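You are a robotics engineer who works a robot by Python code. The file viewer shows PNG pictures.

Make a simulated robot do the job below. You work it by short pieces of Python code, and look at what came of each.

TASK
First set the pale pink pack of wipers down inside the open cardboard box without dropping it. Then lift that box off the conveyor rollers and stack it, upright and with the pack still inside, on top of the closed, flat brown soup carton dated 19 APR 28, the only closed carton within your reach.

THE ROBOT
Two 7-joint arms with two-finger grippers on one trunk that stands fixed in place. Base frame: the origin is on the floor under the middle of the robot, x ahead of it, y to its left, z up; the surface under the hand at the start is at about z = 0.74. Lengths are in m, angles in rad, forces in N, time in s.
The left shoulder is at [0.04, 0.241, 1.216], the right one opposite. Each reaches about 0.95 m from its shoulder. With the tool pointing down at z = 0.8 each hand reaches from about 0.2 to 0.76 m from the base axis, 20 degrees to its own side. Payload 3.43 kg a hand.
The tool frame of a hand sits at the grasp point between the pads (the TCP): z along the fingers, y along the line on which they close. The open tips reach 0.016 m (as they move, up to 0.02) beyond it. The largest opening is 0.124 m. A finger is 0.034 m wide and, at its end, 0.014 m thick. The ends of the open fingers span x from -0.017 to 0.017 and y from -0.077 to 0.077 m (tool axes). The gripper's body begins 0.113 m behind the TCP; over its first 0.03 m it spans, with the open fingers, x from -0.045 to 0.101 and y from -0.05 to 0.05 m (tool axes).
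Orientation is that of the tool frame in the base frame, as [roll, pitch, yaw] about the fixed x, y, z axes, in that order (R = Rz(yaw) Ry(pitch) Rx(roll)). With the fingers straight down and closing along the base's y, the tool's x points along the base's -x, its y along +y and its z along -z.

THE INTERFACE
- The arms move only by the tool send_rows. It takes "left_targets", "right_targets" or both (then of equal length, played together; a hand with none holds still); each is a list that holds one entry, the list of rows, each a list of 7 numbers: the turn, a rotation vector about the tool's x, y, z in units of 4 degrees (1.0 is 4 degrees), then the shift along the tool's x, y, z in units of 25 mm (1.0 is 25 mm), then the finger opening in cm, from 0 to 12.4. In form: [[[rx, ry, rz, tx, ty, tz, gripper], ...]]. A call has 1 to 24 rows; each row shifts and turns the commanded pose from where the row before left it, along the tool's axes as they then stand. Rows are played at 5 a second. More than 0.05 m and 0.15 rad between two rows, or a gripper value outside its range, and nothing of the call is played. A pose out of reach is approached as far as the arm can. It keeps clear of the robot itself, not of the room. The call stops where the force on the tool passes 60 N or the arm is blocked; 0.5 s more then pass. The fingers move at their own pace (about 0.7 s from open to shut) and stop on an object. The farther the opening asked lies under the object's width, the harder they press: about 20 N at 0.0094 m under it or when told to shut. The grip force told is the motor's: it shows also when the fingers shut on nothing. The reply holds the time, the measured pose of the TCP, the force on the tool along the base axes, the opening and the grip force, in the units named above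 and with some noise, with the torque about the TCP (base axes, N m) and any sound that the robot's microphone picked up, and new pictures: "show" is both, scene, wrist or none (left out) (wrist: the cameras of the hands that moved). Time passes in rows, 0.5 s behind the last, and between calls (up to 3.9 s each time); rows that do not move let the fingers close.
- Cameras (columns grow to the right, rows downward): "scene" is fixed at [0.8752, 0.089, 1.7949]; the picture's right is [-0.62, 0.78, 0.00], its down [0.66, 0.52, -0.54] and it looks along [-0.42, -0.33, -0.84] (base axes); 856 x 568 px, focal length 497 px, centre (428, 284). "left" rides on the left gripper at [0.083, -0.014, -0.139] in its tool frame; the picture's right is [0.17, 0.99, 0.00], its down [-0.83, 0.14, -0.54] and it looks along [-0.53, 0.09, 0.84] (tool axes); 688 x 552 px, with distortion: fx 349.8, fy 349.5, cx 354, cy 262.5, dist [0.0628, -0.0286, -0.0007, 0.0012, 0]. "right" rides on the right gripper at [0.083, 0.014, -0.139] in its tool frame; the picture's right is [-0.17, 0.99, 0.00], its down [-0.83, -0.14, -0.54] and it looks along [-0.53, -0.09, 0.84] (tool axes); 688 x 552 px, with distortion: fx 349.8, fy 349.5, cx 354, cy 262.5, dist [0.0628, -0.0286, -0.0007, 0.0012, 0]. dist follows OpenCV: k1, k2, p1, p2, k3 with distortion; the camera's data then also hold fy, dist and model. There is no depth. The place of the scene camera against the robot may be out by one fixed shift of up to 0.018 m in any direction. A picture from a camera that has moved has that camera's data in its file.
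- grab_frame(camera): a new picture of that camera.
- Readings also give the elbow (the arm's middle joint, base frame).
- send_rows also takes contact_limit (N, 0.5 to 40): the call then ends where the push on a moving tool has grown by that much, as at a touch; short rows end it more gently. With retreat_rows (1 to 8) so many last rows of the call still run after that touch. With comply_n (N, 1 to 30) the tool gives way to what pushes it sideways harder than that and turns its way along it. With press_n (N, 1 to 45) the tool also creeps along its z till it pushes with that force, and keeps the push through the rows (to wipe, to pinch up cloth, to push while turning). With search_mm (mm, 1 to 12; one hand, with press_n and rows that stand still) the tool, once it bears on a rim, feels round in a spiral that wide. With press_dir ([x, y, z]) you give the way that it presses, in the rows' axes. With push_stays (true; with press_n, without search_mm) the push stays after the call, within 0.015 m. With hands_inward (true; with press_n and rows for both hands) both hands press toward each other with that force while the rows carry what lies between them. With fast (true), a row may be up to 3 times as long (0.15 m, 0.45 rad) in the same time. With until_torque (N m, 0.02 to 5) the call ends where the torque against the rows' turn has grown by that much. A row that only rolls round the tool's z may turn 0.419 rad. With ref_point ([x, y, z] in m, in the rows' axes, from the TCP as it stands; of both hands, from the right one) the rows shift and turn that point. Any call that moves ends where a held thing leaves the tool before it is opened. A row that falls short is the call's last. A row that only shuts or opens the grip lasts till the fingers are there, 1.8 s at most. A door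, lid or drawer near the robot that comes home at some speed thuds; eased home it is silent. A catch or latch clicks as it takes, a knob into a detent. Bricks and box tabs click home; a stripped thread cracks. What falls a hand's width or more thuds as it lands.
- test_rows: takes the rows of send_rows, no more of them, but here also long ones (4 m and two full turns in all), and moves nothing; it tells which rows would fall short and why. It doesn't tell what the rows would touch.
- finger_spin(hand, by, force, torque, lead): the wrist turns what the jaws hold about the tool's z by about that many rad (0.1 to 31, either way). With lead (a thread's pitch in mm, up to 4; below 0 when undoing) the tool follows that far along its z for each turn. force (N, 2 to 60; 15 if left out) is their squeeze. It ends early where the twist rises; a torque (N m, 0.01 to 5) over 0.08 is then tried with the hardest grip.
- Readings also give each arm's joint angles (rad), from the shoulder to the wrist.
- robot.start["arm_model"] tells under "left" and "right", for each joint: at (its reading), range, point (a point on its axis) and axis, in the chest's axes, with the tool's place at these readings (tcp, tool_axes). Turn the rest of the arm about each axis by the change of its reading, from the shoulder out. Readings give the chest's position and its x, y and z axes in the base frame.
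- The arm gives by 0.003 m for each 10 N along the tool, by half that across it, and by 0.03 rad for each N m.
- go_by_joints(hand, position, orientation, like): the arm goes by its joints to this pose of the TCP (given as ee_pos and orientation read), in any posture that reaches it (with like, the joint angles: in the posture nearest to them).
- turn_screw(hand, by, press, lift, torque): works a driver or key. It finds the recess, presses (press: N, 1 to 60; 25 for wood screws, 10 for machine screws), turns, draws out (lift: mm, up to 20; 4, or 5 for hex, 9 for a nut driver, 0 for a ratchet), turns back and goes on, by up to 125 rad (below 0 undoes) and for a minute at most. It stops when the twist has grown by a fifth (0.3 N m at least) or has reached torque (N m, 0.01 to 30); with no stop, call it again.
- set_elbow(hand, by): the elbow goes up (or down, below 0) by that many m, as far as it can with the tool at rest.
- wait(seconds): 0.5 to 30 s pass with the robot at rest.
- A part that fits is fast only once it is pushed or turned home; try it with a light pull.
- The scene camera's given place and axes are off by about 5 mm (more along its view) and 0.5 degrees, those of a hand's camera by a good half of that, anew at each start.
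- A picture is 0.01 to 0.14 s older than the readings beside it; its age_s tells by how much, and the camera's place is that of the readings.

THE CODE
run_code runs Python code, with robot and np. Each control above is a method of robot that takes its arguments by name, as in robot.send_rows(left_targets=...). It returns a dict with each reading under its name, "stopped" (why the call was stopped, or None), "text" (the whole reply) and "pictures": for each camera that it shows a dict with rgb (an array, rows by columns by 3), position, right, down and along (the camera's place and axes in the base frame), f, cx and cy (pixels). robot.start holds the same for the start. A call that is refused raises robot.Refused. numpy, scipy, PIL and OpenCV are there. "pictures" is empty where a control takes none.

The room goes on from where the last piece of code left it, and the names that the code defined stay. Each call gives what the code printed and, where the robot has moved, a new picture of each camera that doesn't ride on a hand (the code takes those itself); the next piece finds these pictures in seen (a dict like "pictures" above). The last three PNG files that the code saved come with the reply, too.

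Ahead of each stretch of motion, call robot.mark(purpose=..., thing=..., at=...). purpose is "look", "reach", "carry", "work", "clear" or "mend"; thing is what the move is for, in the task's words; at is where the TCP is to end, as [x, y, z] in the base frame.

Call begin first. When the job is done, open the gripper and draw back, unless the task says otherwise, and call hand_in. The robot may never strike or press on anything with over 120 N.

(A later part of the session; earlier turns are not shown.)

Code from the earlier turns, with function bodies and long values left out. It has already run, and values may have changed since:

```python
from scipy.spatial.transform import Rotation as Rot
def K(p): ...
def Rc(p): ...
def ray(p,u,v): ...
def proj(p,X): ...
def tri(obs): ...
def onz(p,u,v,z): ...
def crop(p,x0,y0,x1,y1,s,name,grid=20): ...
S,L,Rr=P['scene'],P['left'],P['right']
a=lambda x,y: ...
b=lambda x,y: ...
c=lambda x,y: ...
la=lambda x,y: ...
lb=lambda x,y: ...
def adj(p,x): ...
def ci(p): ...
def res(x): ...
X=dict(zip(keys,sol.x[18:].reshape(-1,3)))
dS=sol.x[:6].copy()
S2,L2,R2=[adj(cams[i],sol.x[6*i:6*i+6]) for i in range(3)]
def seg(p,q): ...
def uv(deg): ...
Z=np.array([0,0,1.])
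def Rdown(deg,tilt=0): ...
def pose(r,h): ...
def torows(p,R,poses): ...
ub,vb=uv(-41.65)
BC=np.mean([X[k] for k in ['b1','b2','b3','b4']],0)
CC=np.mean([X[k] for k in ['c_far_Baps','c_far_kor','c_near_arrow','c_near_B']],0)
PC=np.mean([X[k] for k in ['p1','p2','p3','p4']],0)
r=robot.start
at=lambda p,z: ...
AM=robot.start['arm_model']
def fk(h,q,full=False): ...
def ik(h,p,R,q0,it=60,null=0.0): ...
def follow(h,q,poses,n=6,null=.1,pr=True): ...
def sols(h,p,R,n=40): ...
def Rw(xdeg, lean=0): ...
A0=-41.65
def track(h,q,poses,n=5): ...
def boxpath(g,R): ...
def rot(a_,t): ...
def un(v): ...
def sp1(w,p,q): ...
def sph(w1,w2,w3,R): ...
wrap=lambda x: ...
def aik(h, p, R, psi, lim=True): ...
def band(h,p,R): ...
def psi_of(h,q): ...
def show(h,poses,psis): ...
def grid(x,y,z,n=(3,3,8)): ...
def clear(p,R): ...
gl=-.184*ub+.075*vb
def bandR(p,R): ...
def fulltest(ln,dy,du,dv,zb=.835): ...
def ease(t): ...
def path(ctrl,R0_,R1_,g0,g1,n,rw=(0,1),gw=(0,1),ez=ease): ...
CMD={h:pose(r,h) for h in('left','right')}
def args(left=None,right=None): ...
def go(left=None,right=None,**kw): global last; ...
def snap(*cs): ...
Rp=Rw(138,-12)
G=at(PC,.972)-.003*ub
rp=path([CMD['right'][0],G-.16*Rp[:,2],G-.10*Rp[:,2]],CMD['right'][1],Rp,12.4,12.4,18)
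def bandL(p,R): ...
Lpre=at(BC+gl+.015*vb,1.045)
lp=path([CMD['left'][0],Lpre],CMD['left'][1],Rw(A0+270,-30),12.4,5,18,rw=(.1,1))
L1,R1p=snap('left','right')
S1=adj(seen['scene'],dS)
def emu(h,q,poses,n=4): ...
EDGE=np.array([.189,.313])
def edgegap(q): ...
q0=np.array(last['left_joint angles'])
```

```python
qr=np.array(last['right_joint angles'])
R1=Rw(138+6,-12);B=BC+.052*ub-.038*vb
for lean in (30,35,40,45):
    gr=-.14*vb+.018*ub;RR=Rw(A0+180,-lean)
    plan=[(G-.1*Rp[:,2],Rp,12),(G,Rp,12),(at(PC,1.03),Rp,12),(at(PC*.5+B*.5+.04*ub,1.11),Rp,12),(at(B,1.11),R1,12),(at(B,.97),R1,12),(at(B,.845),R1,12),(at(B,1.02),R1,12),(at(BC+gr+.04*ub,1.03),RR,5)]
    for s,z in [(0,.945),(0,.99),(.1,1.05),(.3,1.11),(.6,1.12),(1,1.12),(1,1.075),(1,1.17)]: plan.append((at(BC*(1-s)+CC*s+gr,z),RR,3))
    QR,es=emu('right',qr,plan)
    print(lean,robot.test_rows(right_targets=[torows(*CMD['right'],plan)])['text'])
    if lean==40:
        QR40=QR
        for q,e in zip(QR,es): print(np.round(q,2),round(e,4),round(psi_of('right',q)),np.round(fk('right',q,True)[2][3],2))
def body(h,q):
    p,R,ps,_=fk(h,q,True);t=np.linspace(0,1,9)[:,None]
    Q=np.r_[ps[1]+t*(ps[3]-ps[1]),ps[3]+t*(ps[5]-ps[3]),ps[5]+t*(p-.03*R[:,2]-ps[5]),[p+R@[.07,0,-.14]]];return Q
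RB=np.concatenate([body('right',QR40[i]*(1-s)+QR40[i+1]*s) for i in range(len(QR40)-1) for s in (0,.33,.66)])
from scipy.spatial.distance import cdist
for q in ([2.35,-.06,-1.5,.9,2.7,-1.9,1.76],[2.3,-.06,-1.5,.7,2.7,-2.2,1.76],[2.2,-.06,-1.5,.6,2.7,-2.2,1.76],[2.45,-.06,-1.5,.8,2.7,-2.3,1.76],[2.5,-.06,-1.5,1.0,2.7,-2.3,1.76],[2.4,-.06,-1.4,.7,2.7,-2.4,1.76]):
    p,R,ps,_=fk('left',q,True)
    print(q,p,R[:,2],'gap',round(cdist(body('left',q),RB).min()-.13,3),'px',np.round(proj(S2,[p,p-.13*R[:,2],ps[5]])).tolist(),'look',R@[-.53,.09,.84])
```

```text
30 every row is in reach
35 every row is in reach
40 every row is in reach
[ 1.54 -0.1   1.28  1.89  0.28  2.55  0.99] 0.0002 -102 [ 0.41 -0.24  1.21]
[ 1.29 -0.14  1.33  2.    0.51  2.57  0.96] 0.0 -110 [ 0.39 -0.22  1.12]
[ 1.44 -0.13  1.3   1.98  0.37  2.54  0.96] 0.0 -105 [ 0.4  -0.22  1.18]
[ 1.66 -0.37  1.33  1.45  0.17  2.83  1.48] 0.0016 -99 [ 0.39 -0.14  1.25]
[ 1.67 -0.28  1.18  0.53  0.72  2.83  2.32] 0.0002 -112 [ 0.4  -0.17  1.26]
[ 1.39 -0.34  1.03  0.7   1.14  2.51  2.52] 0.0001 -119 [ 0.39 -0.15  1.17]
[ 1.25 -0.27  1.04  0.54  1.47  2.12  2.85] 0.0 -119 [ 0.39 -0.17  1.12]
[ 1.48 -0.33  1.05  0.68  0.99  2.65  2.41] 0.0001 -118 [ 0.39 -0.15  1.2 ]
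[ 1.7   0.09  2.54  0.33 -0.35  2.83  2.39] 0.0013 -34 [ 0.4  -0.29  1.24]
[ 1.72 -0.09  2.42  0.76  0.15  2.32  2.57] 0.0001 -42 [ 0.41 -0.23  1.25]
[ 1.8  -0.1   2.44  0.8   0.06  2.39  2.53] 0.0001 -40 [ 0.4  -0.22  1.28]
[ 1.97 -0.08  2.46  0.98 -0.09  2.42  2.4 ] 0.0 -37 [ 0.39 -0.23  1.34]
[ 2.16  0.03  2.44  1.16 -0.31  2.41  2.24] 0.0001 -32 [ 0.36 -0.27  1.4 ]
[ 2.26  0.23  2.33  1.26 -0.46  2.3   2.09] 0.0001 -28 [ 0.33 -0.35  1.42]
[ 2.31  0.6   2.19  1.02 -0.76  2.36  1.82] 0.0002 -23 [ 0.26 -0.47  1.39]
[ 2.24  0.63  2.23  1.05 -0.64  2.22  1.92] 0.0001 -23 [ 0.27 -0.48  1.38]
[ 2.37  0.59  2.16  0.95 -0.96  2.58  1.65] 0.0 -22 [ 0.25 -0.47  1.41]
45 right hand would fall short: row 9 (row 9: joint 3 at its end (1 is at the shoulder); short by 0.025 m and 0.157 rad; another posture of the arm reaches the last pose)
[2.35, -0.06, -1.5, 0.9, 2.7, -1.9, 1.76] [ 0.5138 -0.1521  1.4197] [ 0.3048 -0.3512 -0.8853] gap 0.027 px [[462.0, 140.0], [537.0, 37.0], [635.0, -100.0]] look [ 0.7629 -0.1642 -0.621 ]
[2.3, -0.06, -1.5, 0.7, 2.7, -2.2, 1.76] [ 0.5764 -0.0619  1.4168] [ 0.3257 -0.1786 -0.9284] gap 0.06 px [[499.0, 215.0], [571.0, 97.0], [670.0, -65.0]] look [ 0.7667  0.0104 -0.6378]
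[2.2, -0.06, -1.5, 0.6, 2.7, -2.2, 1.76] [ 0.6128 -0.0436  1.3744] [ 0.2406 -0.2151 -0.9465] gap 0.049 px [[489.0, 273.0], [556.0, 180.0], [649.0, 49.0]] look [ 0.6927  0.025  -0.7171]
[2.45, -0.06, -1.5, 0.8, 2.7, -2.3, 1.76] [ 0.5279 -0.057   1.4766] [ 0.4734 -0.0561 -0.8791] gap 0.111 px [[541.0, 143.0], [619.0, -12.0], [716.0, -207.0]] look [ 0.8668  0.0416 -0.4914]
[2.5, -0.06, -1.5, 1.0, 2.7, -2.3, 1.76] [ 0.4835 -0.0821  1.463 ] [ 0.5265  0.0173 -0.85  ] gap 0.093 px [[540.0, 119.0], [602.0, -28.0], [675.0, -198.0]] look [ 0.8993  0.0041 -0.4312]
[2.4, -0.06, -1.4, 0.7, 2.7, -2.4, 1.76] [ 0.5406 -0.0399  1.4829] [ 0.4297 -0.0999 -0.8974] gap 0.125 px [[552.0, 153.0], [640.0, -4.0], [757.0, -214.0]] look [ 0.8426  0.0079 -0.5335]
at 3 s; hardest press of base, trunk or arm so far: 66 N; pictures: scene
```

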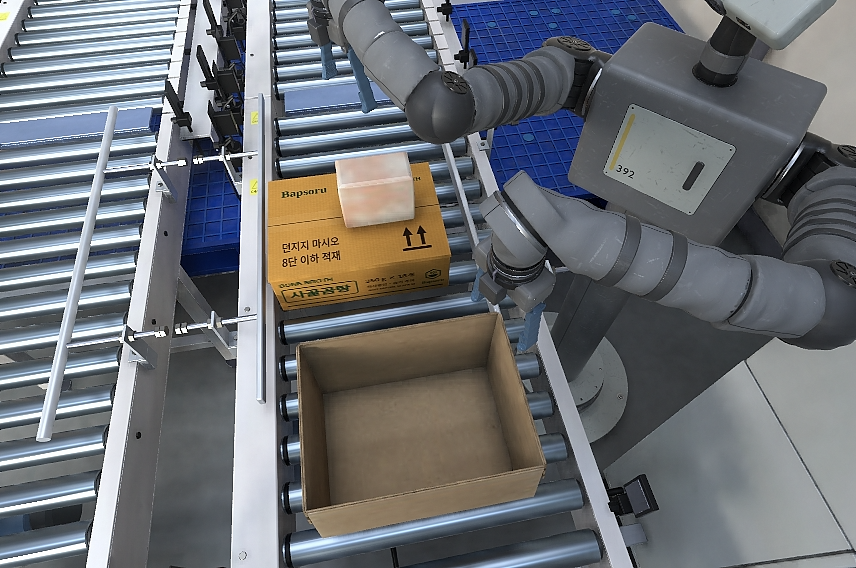

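```python
dp=CMD['left'][0]-fk('left',q0)[0]
def park(q1,n=20):
    out=[]
    for t in np.linspace(0,1,n+1)[1:]:
        s=np.full(7,ease(t));s[1]=ease(min(1,t*1.8));p,R=fk('left',q0+(np.array(q1)-q0)*s);out.append((p+dp,Rot.from_matrix(R).as_matrix(),8.7))
    return out
for q in ([2.2,-.06,-1.5,.55,2.7,-2.4,1.5],[2.22,-.06,-1.5,.55,2.7,-2.5,1.3],[2.25,-.06,-1.5,.6,2.7,-2.5,1.3],[2.2,-.06,-1.5,.5,2.7,-2.5,1.3]):
    lp=park(q);qs,es=emu('left',q0,lp);p,R,ps,_=fk('left',qs[-1],True)
    cam=dict(L,position=p+R@[.083,-.014,-.139],right=R@[.17,.99,0],down=R@[-.83,.14,-.54],along=R@[-.53,.09,.84])
    print(qs[-1],p,'gap',round(cdist(body('left',qs[-1]),RB).min()-.13,3),'px',np.round(proj(S2,[p,p-.13*R[:,2],ps[5],ps[3]])).tolist(),'view',np.round(proj(cam,[at(BC,.85),at(CC,1.0)])).tolist())
    print('   ',np.round([edgegap(x) for x in qs],3),robot.test_rows(**args(left=lp))['text'])
```

```text
[ 2.179  -0.062  -1.4248  0.5466  2.6548 -2.4426  1.5314] [0.6225 0.0093 1.3734] gap 0.091 px [[529.0, 308.0], [588.0, 204.0], [670.0, 58.0], [842.0, 181.0]] view [[298.0, 22.0], [1145.0, 1062.0]]
    [0.059 0.061 0.063 0.065 0.068 0.071 0.074 0.077 0.079 0.081 0.082 0.082
 0.082 0.082 0.082 0.083 0.083 0.083 0.083 0.083] every row is in reach
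[ 2.1915 -0.0631 -1.397   0.5468  2.6473 -2.5659  1.3511] [0.62   0.0305 1.3848] gap 0.113 px [[552.0, 312.0], [607.0, 196.0], [682.0, 35.0], [845.0, 176.0]] view [[242.0, 39.0], [484.0, 336.0]]
    [0.059 0.061 0.063 0.065 0.068 0.071 0.074 0.077 0.079 0.081 0.082 0.082
 0.082 0.082 0.083 0.083 0.083 0.083 0.083 0.083] every row is in reach
[ 2.2173 -0.0632 -1.3926  0.5978  2.6512 -2.576   1.3602] [0.6085 0.0206 1.3981] gap 0.11 px [[552.0, 291.0], [606.0, 166.0], [680.0, -4.0], [852.0, 167.0]] view [[240.0, 37.0], [325.0, 243.0]]
    [0.059 0.061 0.063 0.065 0.068 0.071 0.074 0.077 0.079 0.081 0.082 0.082
 0.082 0.083 0.083 0.083 0.083 0.083 0.083 0.083] every row is in reach
[ 2.1751 -0.0632 -1.4004  0.4956  2.6435 -2.5573  1.3432] [0.6293 0.0407 1.3767] gap 0.115 px [[555.0, 329.0], [611.0, 220.0], [691.0, 66.0], [841.0, 181.0]] view [[244.0, 37.0], [692.0, 476.0]]
    [0.059 0.061 0.063 0.065 0.068 0.071 0.074 0.077 0.079 0.081 0.082 0.082
 0.082 0.082 0.083 0.083 0.083 0.083 0.083 0.083] every row is in reach
at 3 s; hardest press of base, trunk or arm so far: 66 N; pictures: scene
```

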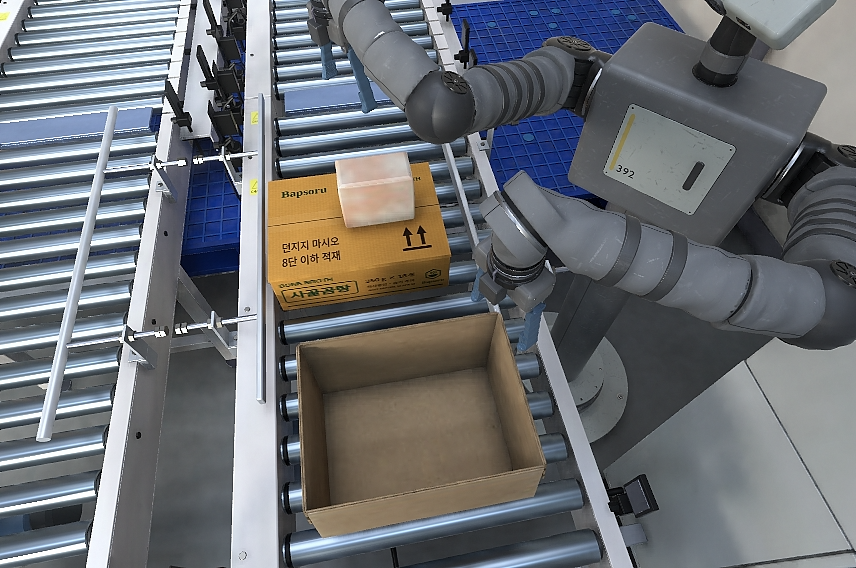

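```python
lp=park([2.2,-.06,-1.5,.55,2.7,-2.45,1.5],18)
robot.mark(purpose='mend',thing='left arm off the cabinet and clear of the open cardboard box',at=[float(x) for x in lp[-1][0]])
go(left=lp)
print(edgegap(last['left_joint angles']))
for k,(x,y) in dict(p1=(733,468),p2=(893,520),p3=(1086,180),p4=(895,92)).items():
    print(k,onz(R1p,x/2-.25,y/2-.25,1.012),X[k])
L3,=snap('left')
```

```text
time: 7.3
left_ee_pos: [0.6224, 0.0185, 1.3731]
left_orientation: [3.137, 0.249, 3.032]
left_contact_force: [-0.2, 1.1, -0.2]
left_torque: [-0.02, -0.04, 0.01]
left_finger_gap: 0.0873
left_grasp_force: 0.1
left_joint angles: [2.19, -0.056, -1.47, 0.557, 2.683, -2.463, 1.515]
left_elbow: [0.334, 0.1883, 1.4288]
right_ee_pos: [0.2831, -0.5784, 1.1766]
right_orientation: [3.13, -0.06, 2.927]
right_contact_force: [0.1, -0.3, -0.1]
right_torque: [0.01, 0.03, -0.02]
right_finger_gap: 0.1242
right_grasp_force: 0.1
right_joint angles: [1.861, 0.016, 1.222, 1.834, 0.297, 2.283, 0.564]
right_elbow: [0.3866, -0.2766, 1.3306]
left joints allow a turn about the tool's z of: [4.712, -1.571]
chest position: [-0.0001, -0.0001, 1.2152]
chest axes: [[1.0, 0.0, 0.0], [0.0, 1.0, -0.0001], [0.0, 0.0001, 1.0]]
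hardest press of base, trunk or arm so far: 66 N
stops so far: 1
left err [-0.0004 -0.0014  0.    ] [-0.181   0.0894 -0.153 ] psi 83
0.08203787264550569
p1 [ 0.3459 -0.5902  1.012 ] [ 0.347  -0.5925  1.0125]
p2 [ 0.4024 -0.5265  1.012 ] [ 0.4013 -0.5287  1.016 ]
p3 [ 0.2838 -0.4203  1.012 ] [ 0.2832 -0.4235  1.0152]
p4 [ 0.2273 -0.4811  1.012 ] [ 0.2271 -0.4833  1.014 ]
at 7 s; hardest press of base, trunk or arm so far: 66 N; pictures: scene, left.png
```

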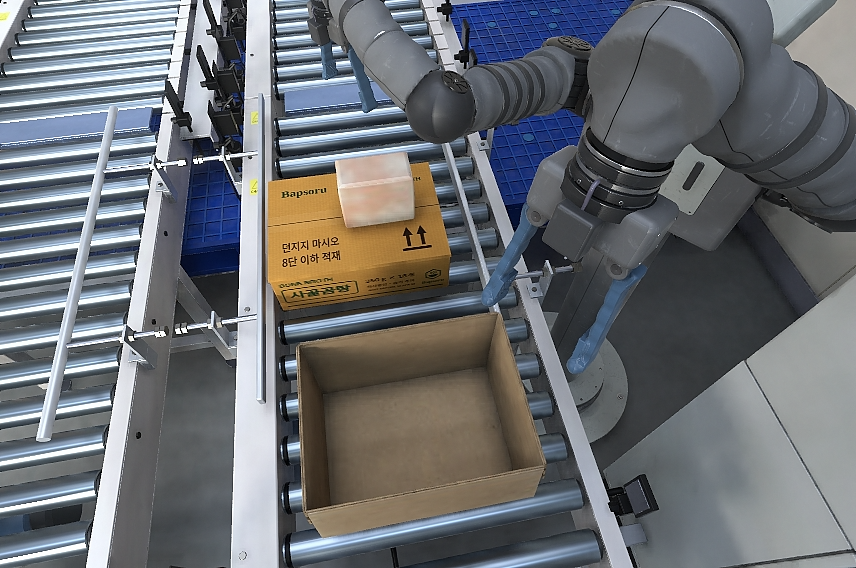

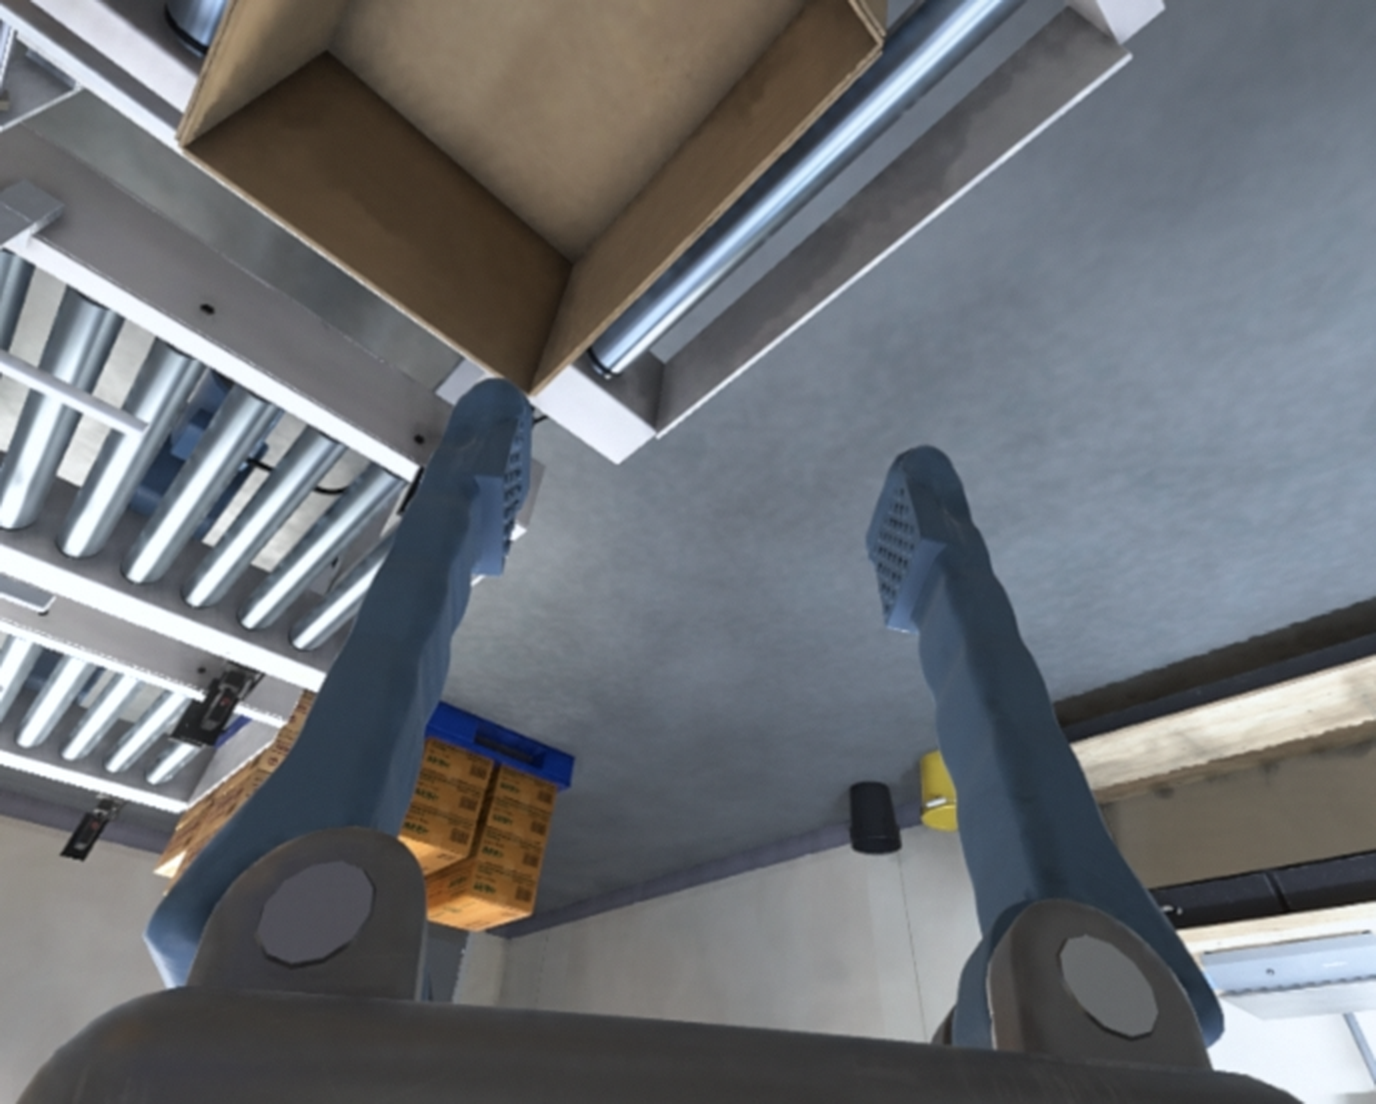

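```python
G=at(PC,.972)-.003*ub+.001*vb
rp=path([CMD['right'][0],G-.16*Rp[:,2],G-.08*Rp[:,2],G],CMD['right'][1],Rp,12.4,12.4,18,rw=(0,.55))
for p,R,g in rp[8:14]: print((p-G)@ub,(p-G)@vb,p[2])
qs,es=emu('right',np.array(last['right_joint angles']),rp);print(qs[-1],es.max())
robot.mark(purpose='reach',thing='pale pink pack of wipers',at=[float(x) for x in G])
go(right=rp)
R2p,=snap('right')
```

```text
0.02487807568349471 -0.00015197340661572022 1.0890443277113055
0.0207487928906678 -0.0001267487396886226 1.069617217087273
0.01672188900867305 -0.00010214947771800636 1.050671770356487
0.01289974295036525 -7.880102567321025e-05 1.0326896514217074
0.00938473362837208 -5.7328788521725044e-05 1.0161525241846272
0.0062792399552216065 -3.8358171230476515e-05 1.0015420525464709
[ 1.2787 -0.1387  1.3194  2.0042  0.4971  2.5941  0.9459] 4.1832321275851296e-05
time: 10.7
left_ee_pos: [0.6222, 0.018, 1.3733]
left_orientation: [3.137, 0.249, 3.032]
left_contact_force: [0.0, 0.2, -0.2]
left_torque: [0.0, -0.04, 0.02]
left_finger_gap: 0.0873
left_grasp_force: 0.0
left_joint angles: [2.19, -0.058, -1.47, 0.555, 2.683, -2.463, 1.515]
left_elbow: [0.3339, 0.1909, 1.4328]
right_ee_pos: [0.3213, -0.5138, 1.0326]
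right_orientation: [-3.019, -0.176, 2.417]
right_contact_force: [1.0, -0.2, 4.3]
right_torque: [-0.23, 0.16, 0.14]
right_finger_gap: 0.1242
right_grasp_force: 0.1
right_joint angles: [1.363, -0.168, 1.211, 1.979, 0.44, 2.484, 1.042]
right_elbow: [0.4006, -0.2104, 1.1526]
right joints allow a turn about the tool's z of: [2.269, -6.109]
chest position: [-0.0003, 0.0, 1.2152]
chest axes: [[1.0, -0.0005, 0.0002], [0.0005, 1.0, -0.0002], [-0.0002, 0.0002, 1.0]]
hardest press of base, trunk or arm so far: 66 N
stops so far: 2, the hardest at 64 N
stopped in row 16 (right hand): the force on the tool passed its limit at 64 N (the readings are from after the stop); the commanded pose is now the measured one
right err [ 0.0082 -0.0095  0.0606] [-6.4174  3.1642  1.8286] psi -111
at 11 s; hardest force stop 64 N; hardest press of base, trunk or arm so far: 66 N; pictures: scene, right.png
```

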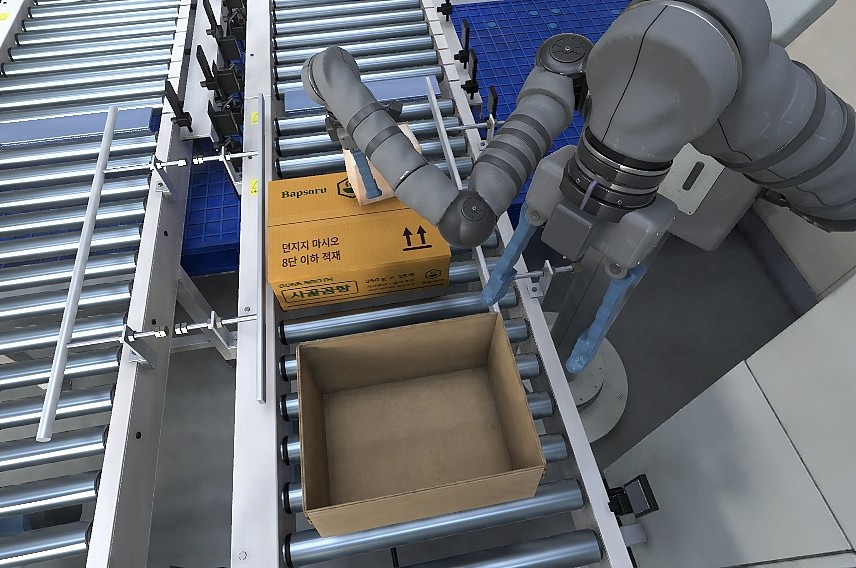

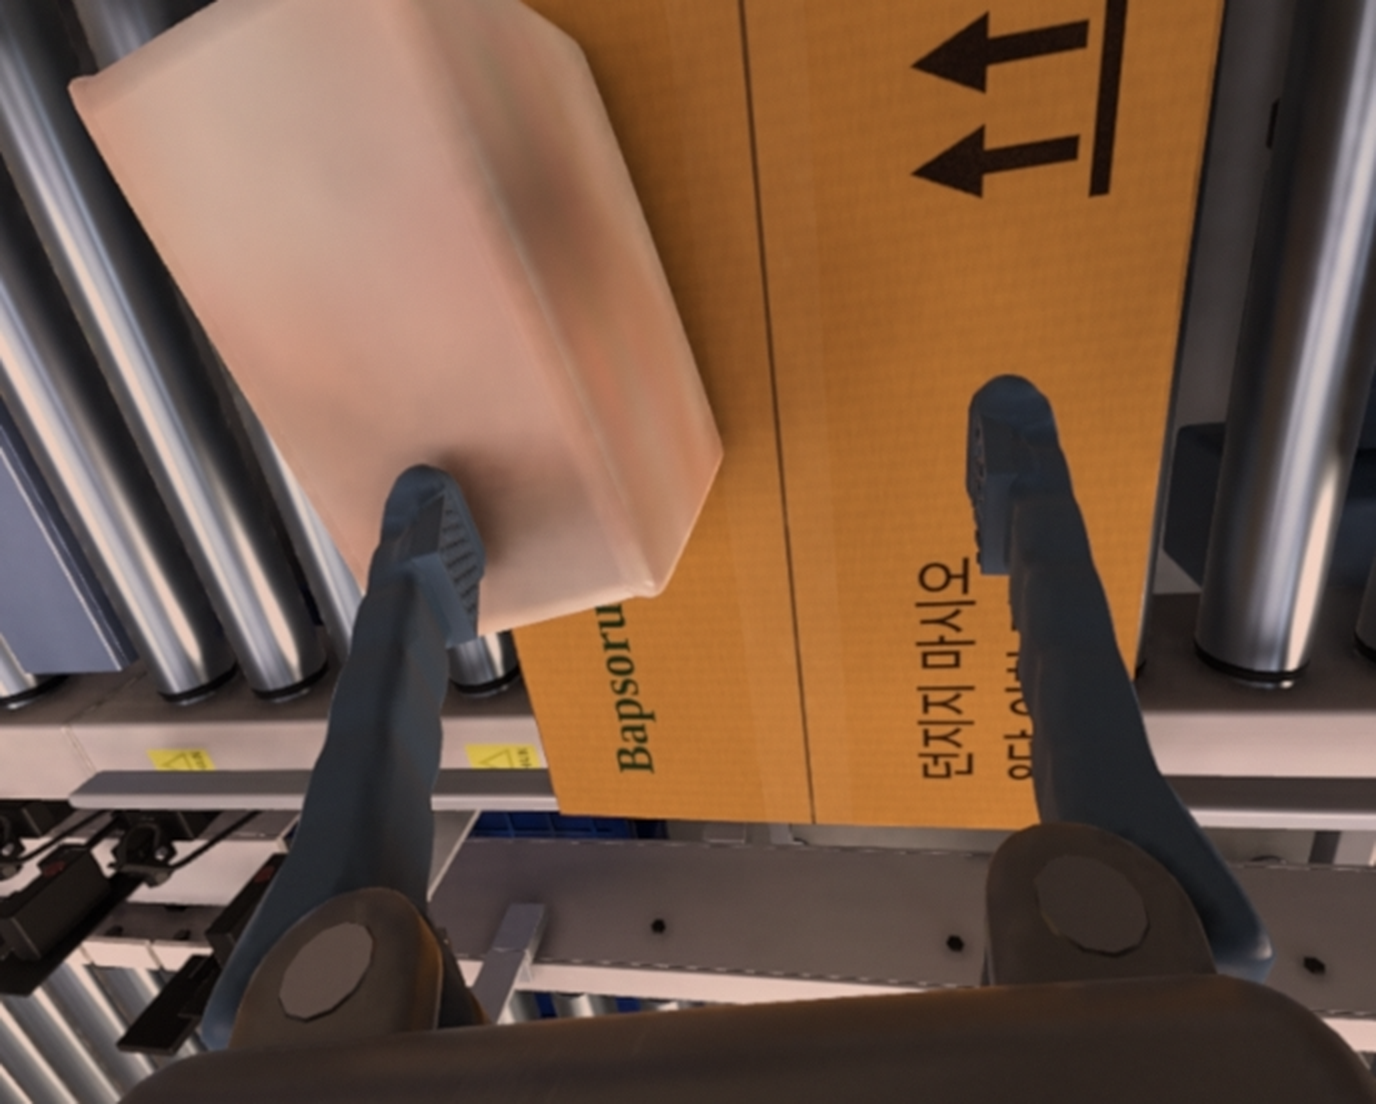

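```python
S3=adj(seen['scene'],dS)
crop(S3,290,70,470,240,6,'a.png')
for k,(x,y) in dict(p2=(655,593),p4=(75,88)).items(): print(k,onz(R2p,x/2,y/2,1.014),X[k])
for x,y in [(722,455),(585,52)]: print('bottom',onz(R2p,x/2,y/2,.882))
for k,(x,y) in dict(c_far_Baps=(562,812),seam_far=(815,824),arL=(912,173),arR=(912,66)).items(): print(k,onz(R2p,x/2,y/2,X[k][2]),X[k])
rows=torows(*pose({'right_ee_pos':[0.2835,-0.5786,1.1762],'right_orientation':[3.13,-0.06,2.927]},'right'),rp)
print(np.array(rows))
print(np.array([[(p-G)@ub,(p-G)@vb,p[2]] for p,_,_ in rp]))
print(G,PC,B)
```

```text
p2 [ 0.3288 -0.5518  1.014 ] [ 0.4013 -0.5287  1.016 ]
p4 [ 0.151  -0.5438  1.014 ] [ 0.2271 -0.4833  1.014 ]
bottom [ 0.3318 -0.5524  0.882 ]
bottom [ 0.1946 -0.4705  0.882 ]
c_far_Baps [ 0.4098 -0.7961  0.8739] [ 0.4112 -0.7944  0.8739]
seam_far [ 0.5138 -0.6837  0.8785] [ 0.5131 -0.6807  0.8785]
arL [ 0.3128 -0.4228  0.8825] [ 0.3144 -0.4206  0.8825]
arR [ 0.2885 -0.4003  0.8806] [ 0.2894 -0.4004  0.8806]
[[-0.0239  0.0585  0.2106 -0.0428  0.0593  0.0441 12.4   ]
 [-0.0647  0.1586  0.571  -0.1188  0.1696  0.1271 12.4   ]
 [-0.0952  0.2334  0.8401 -0.1746  0.2696  0.2046 12.4   ]
 [-0.1154  0.2828  1.018  -0.2059  0.3582  0.2797 12.4   ]
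 [-0.1252  0.3069  1.1047 -0.2119  0.4299  0.3566 12.4   ]
 [-0.1247  0.3056  1.1002 -0.1944  0.4742  0.4409 12.4   ]
 [-0.1139  0.279   1.0044 -0.157   0.4732  0.5397 12.4   ]
 [-0.0927  0.2271  0.8173 -0.1023  0.3912  0.6585 12.4   ]
 [-0.0611  0.1498  0.5391 -0.0307  0.1656  0.7705 12.4   ]
 [-0.0195  0.0477  0.1718  0.0026  0.0011  0.7944 12.4   ]
 [ 0.      0.      0.      0.      0.      0.7747 12.4   ]
 [ 0.      0.      0.      0.     -0.      0.7354 12.4   ]
 [ 0.      0.      0.     -0.     -0.      0.6763 12.4   ]
 [ 0.      0.      0.      0.      0.      0.5975 12.4   ]
 [ 0.      0.      0.     -0.     -0.      0.499  12.4   ]
 [ 0.      0.      0.      0.      0.      0.3808 12.4   ]
 [ 0.      0.      0.     -0.     -0.      0.2429 12.4   ]
 [ 0.      0.      0.     -0.     -0.      0.0854 12.4   ]]
[[ 0.0275 -0.0734  1.1751]
 [ 0.0278 -0.0683  1.1717]
 [ 0.0284 -0.0605  1.1664]
 [ 0.029  -0.0504  1.1591]
 [ 0.0295 -0.0387  1.1498]
 [ 0.0298 -0.0262  1.1384]
 [ 0.0295 -0.0141  1.1246]
 [ 0.028  -0.0042  1.1081]
 [ 0.0249 -0.0002  1.089 ]
 [ 0.0207 -0.0001  1.0696]
 [ 0.0167 -0.0001  1.0507]
 [ 0.0129 -0.0001  1.0327]
 [ 0.0094 -0.0001  1.0162]
 [ 0.0063 -0.      1.0015]
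 [ 0.0037 -0.      0.9893]
 [ 0.0017 -0.      0.98  ]
 [ 0.0004 -0.      0.9741]
 [ 0.      0.      0.972 ]]
[ 0.3131 -0.5043  0.972 ] [ 0.3146 -0.507   1.0144] [ 0.676  -0.1795  0.9845]
at 11 s; hardest press of base, trunk or arm so far: 66 N; pictures: a.png
```

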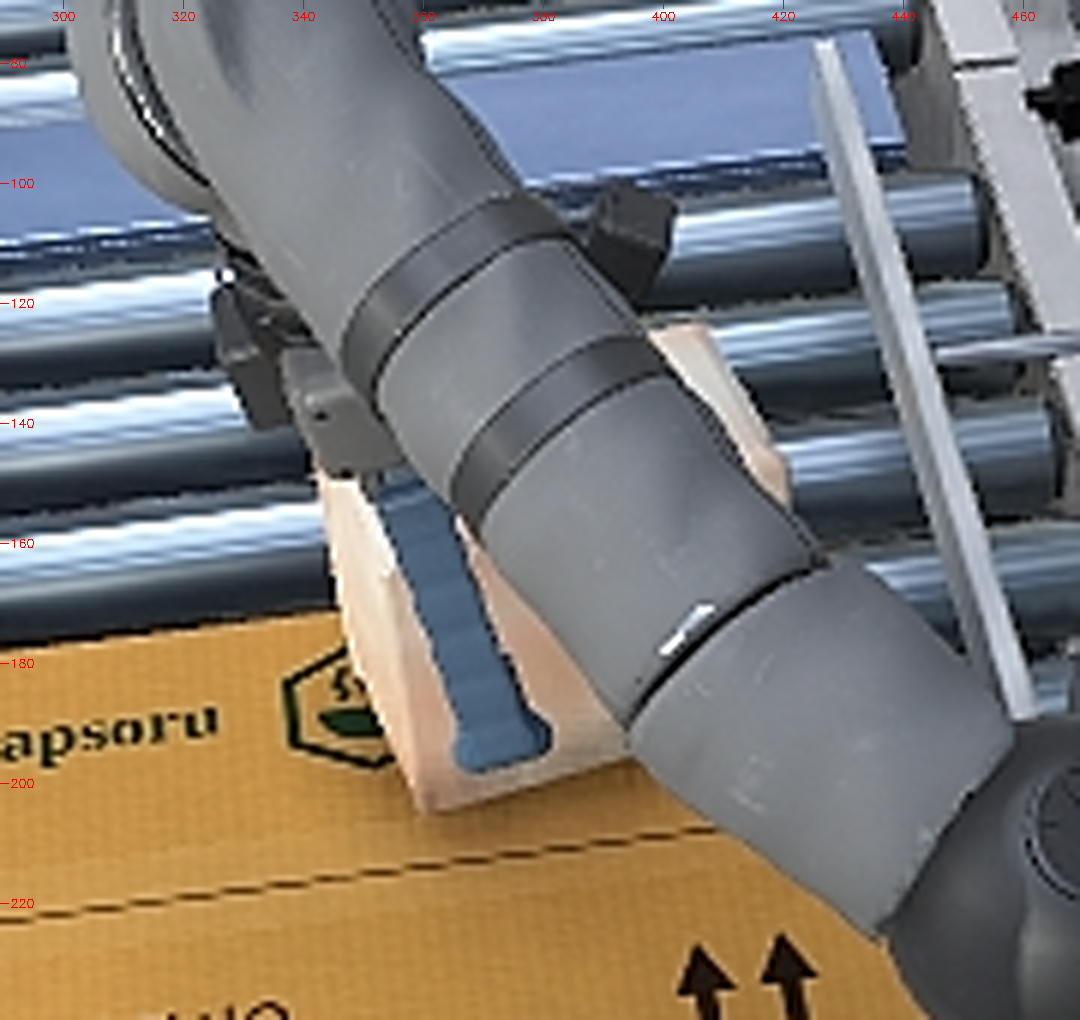

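```python
s3=lambda x,y:(S3,290+x/6-.5,70+y/6-.5)
p2=tri([s3(385,572),(R2p,655/2,593/2)]);p4=tri([s3(705,325),(R2p,75/2,88/2)]);pb=tri([s3(425,812),(R2p,722/2,455/2)]);print(p2,p4,pb)
p3=onz(S3,*s3(790,468)[1:],1.014);print(p3,np.degrees(np.arctan2(*(p2[0]-p3)[1::-1])))
PC2=(p2[0]+p4[0])/2;up,vp=uv(-31)
Rp=Rw(149,-12);G=at(PC2,.972)-.003*up
p0=CMD['right'][0]
rp=path([p0,p0+.035*Z,at(G-.088*Rp[:,2],1.07),G-.088*Rp[:,2]],CMD['right'][1],Rp,12.4,12.4,12,rw=(.15,.9))
robot.mark(purpose='mend',thing='pale pink pack of wipers',at=[float(x) for x in rp[-1][0]])
go(right=rp)
R3p,=snap('right')
```

```text
(array([ 0.3293, -0.5531,  1.0101]), [0.001, 0.001]) (array([ 0.1503, -0.5452,  1.0111]), [0.0014, 0.0014]) (array([ 0.3313, -0.5514,  0.882 ]), [0.001, 0.001])
[ 0.1978 -0.466   1.014 ] -33.5244266054738
time: 13.6
left_ee_pos: [0.6223, 0.0181, 1.3732]
left_orientation: [3.137, 0.249, 3.032]
left_contact_force: [0.2, 0.7, 0.3]
left_torque: [0.0, 0.02, 0.01]
left_finger_gap: 0.0873
left_grasp_force: 0.1
left_joint angles: [2.19, -0.058, -1.47, 0.557, 2.683, -2.463, 1.515]
left_elbow: [0.3339, 0.1909, 1.4328]
right_ee_pos: [0.254, -0.5567, 1.0539]
right_orientation: [3.108, -0.209, 2.599]
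right_contact_force: [-1.0, -0.2, 0.7]
right_torque: [-0.04, -0.04, 0.03]
right_finger_gap: 0.1242
right_grasp_force: 0.0
right_joint angles: [1.557, 0.037, 1.333, 1.977, 0.414, 2.332, 0.75]
right_elbow: [0.4056, -0.2847, 1.2193]
right joints allow a turn about the tool's z of: [2.618, -5.585]
chest position: [-0.0001, -0.0002, 1.2152]
chest axes: [[1.0, 0.0, 0.0], [0.0, 1.0, 0.0], [0.0, 0.0, 1.0]]
hardest press of base, trunk or arm so far: 66 N
stops so far: 2, the hardest at 64 N
right err [ 0.0011  0.0003 -0.0042] [ 1.6001 -0.9925 -0.488 ] psi -99
at 14 s; hardest press of base, trunk or arm so far: 66 N; pictures: scene, right.png
```

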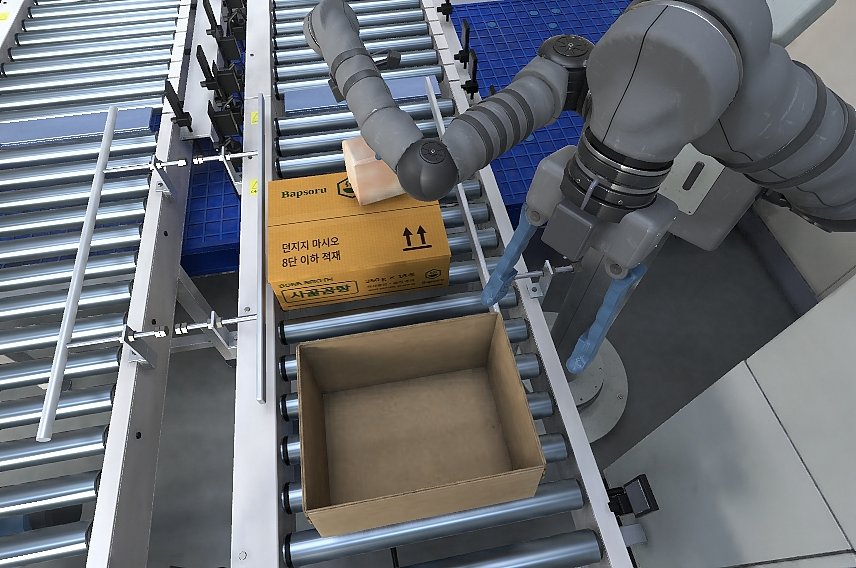

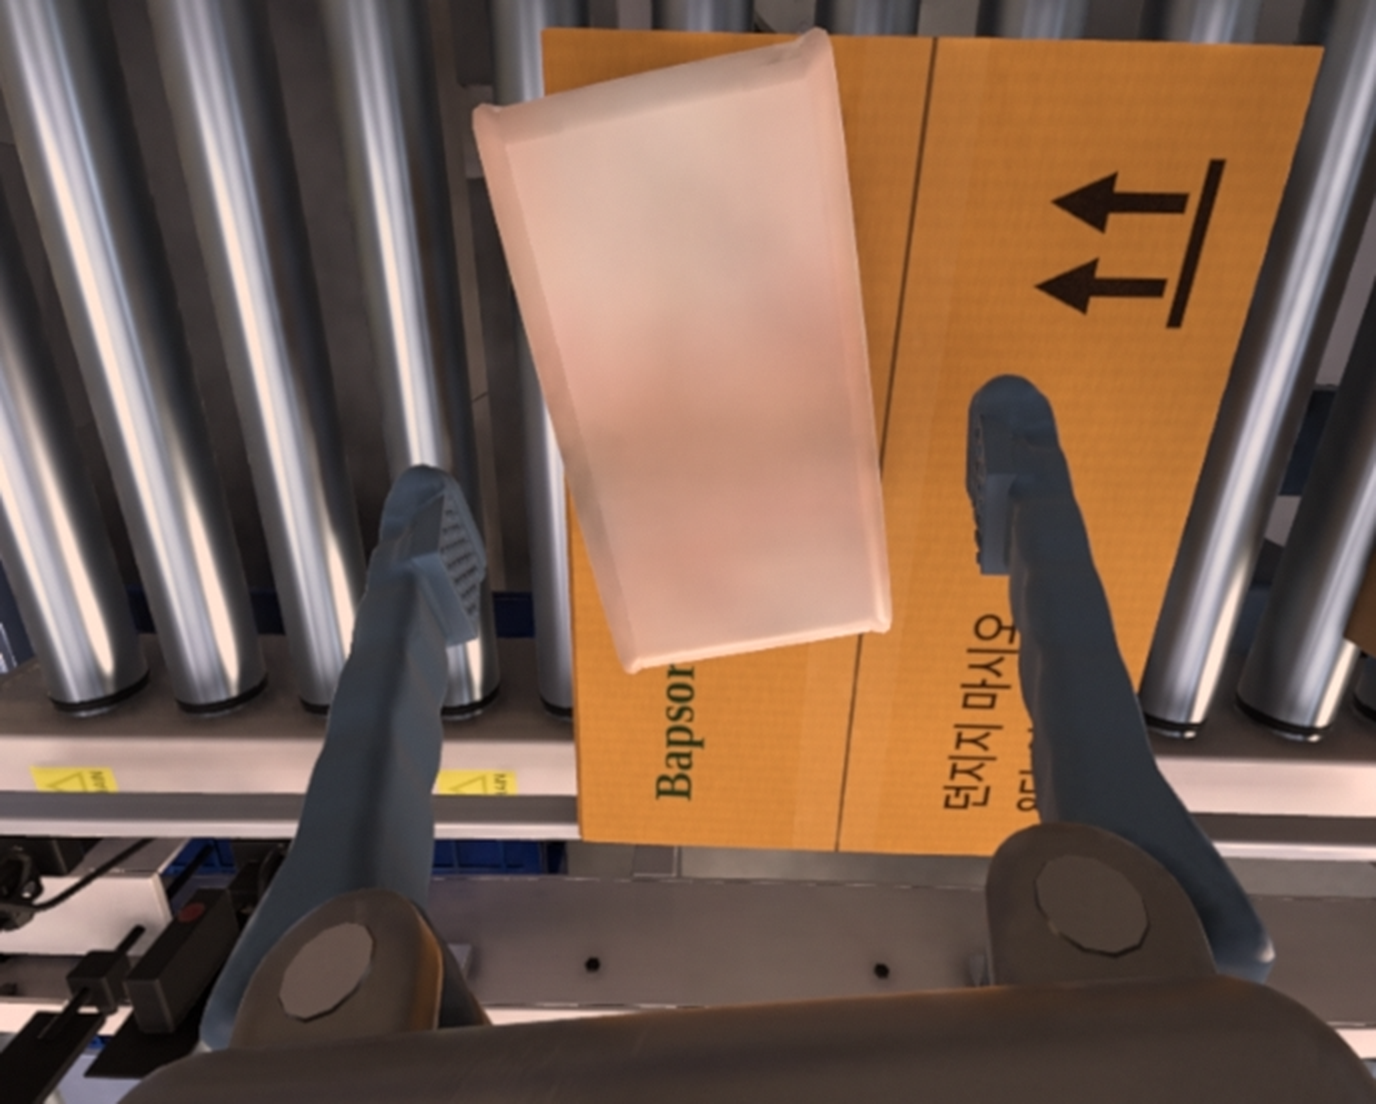

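```python
CMD['right']=pose(last,'right')
cs=np.array([onz(R3p,x/2-.25,y/2-.25,1.011) for x,y in [(626,673),(890,630),(828,28),(474,105)]])
PC2=cs.mean(0);d=cs[0]+cs[1]-cs[2]-cs[3];ang=np.degrees(np.arctan2(d[1],d[0]));print(cs,PC2,ang,np.linalg.norm(cs[0]-cs[1]),np.linalg.norm(cs[2]-cs[3]),np.linalg.norm(d)/2)
assert np.linalg.norm(PC2[:2]-G[:2])<.01 and abs(ang+31)<4
up,vp=uv(ang);Rp=Rw(180+ang,-12);G=at(PC2,.972)-.003*up
rp=path([CMD['right'][0],G-.06*Rp[:,2],G],CMD['right'][1],Rp,12.4,12.4,8,rw=(0,.5))
robot.mark(purpose='reach',thing='pale pink pack of wipers',at=[float(x) for x in G])
go(right=rp,contact_limit=6)
R4p,=snap('right')
```

```text
[[ 0.2891 -0.6249  1.011 ]
 [ 0.3318 -0.5508  1.011 ]
 [ 0.1924 -0.4697  1.011 ]
 [ 0.1491 -0.5434  1.011 ]] [ 0.2406 -0.5472  1.011 ] -30.181512584191445 0.08559739700040493 0.08549599674100315 0.16164816535483278
time: 17.4
left_ee_pos: [0.6223, 0.0181, 1.3732]
left_orientation: [3.137, 0.249, 3.032]
left_contact_force: [0.1, -0.2, -0.1]
left_torque: [0.01, -0.01, 0.03]
left_finger_gap: 0.0873
left_grasp_force: 0.2
left_joint angles: [2.19, -0.058, -1.47, 0.557, 2.683, -2.463, 1.515]
left_elbow: [0.3339, 0.1909, 1.4328]
right_ee_pos: [0.237, -0.5475, 0.9732]
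right_orientation: [3.14, -0.21, 2.618]
right_contact_force: [0.3, 0.3, 0.5]
right_torque: [0.0, 0.01, 0.01]
right_finger_gap: 0.1242
right_grasp_force: 0.1
right_joint angles: [1.326, -0.007, 1.405, 2.075, 0.637, 2.321, 0.723]
right_elbow: [0.4009, -0.2683, 1.1342]
right joints allow a turn about the tool's z of: [2.618, -5.934]
chest position: [-0.0001, -0.0002, 1.2152]
chest axes: [[1.0, 0.0, 0.0], [0.0, 1.0, 0.0], [0.0, 0.0, 1.0]]
hardest press of base, trunk or arm so far: 66 N
stops so far: 2, the hardest at 64 N
right err [-0.001  -0.0018  0.0012] [ 0.0933 -0.017   0.1629] psi -107
at 17 s; hardest press of base, trunk or arm so far: 66 N; pictures: scene, right.png
```

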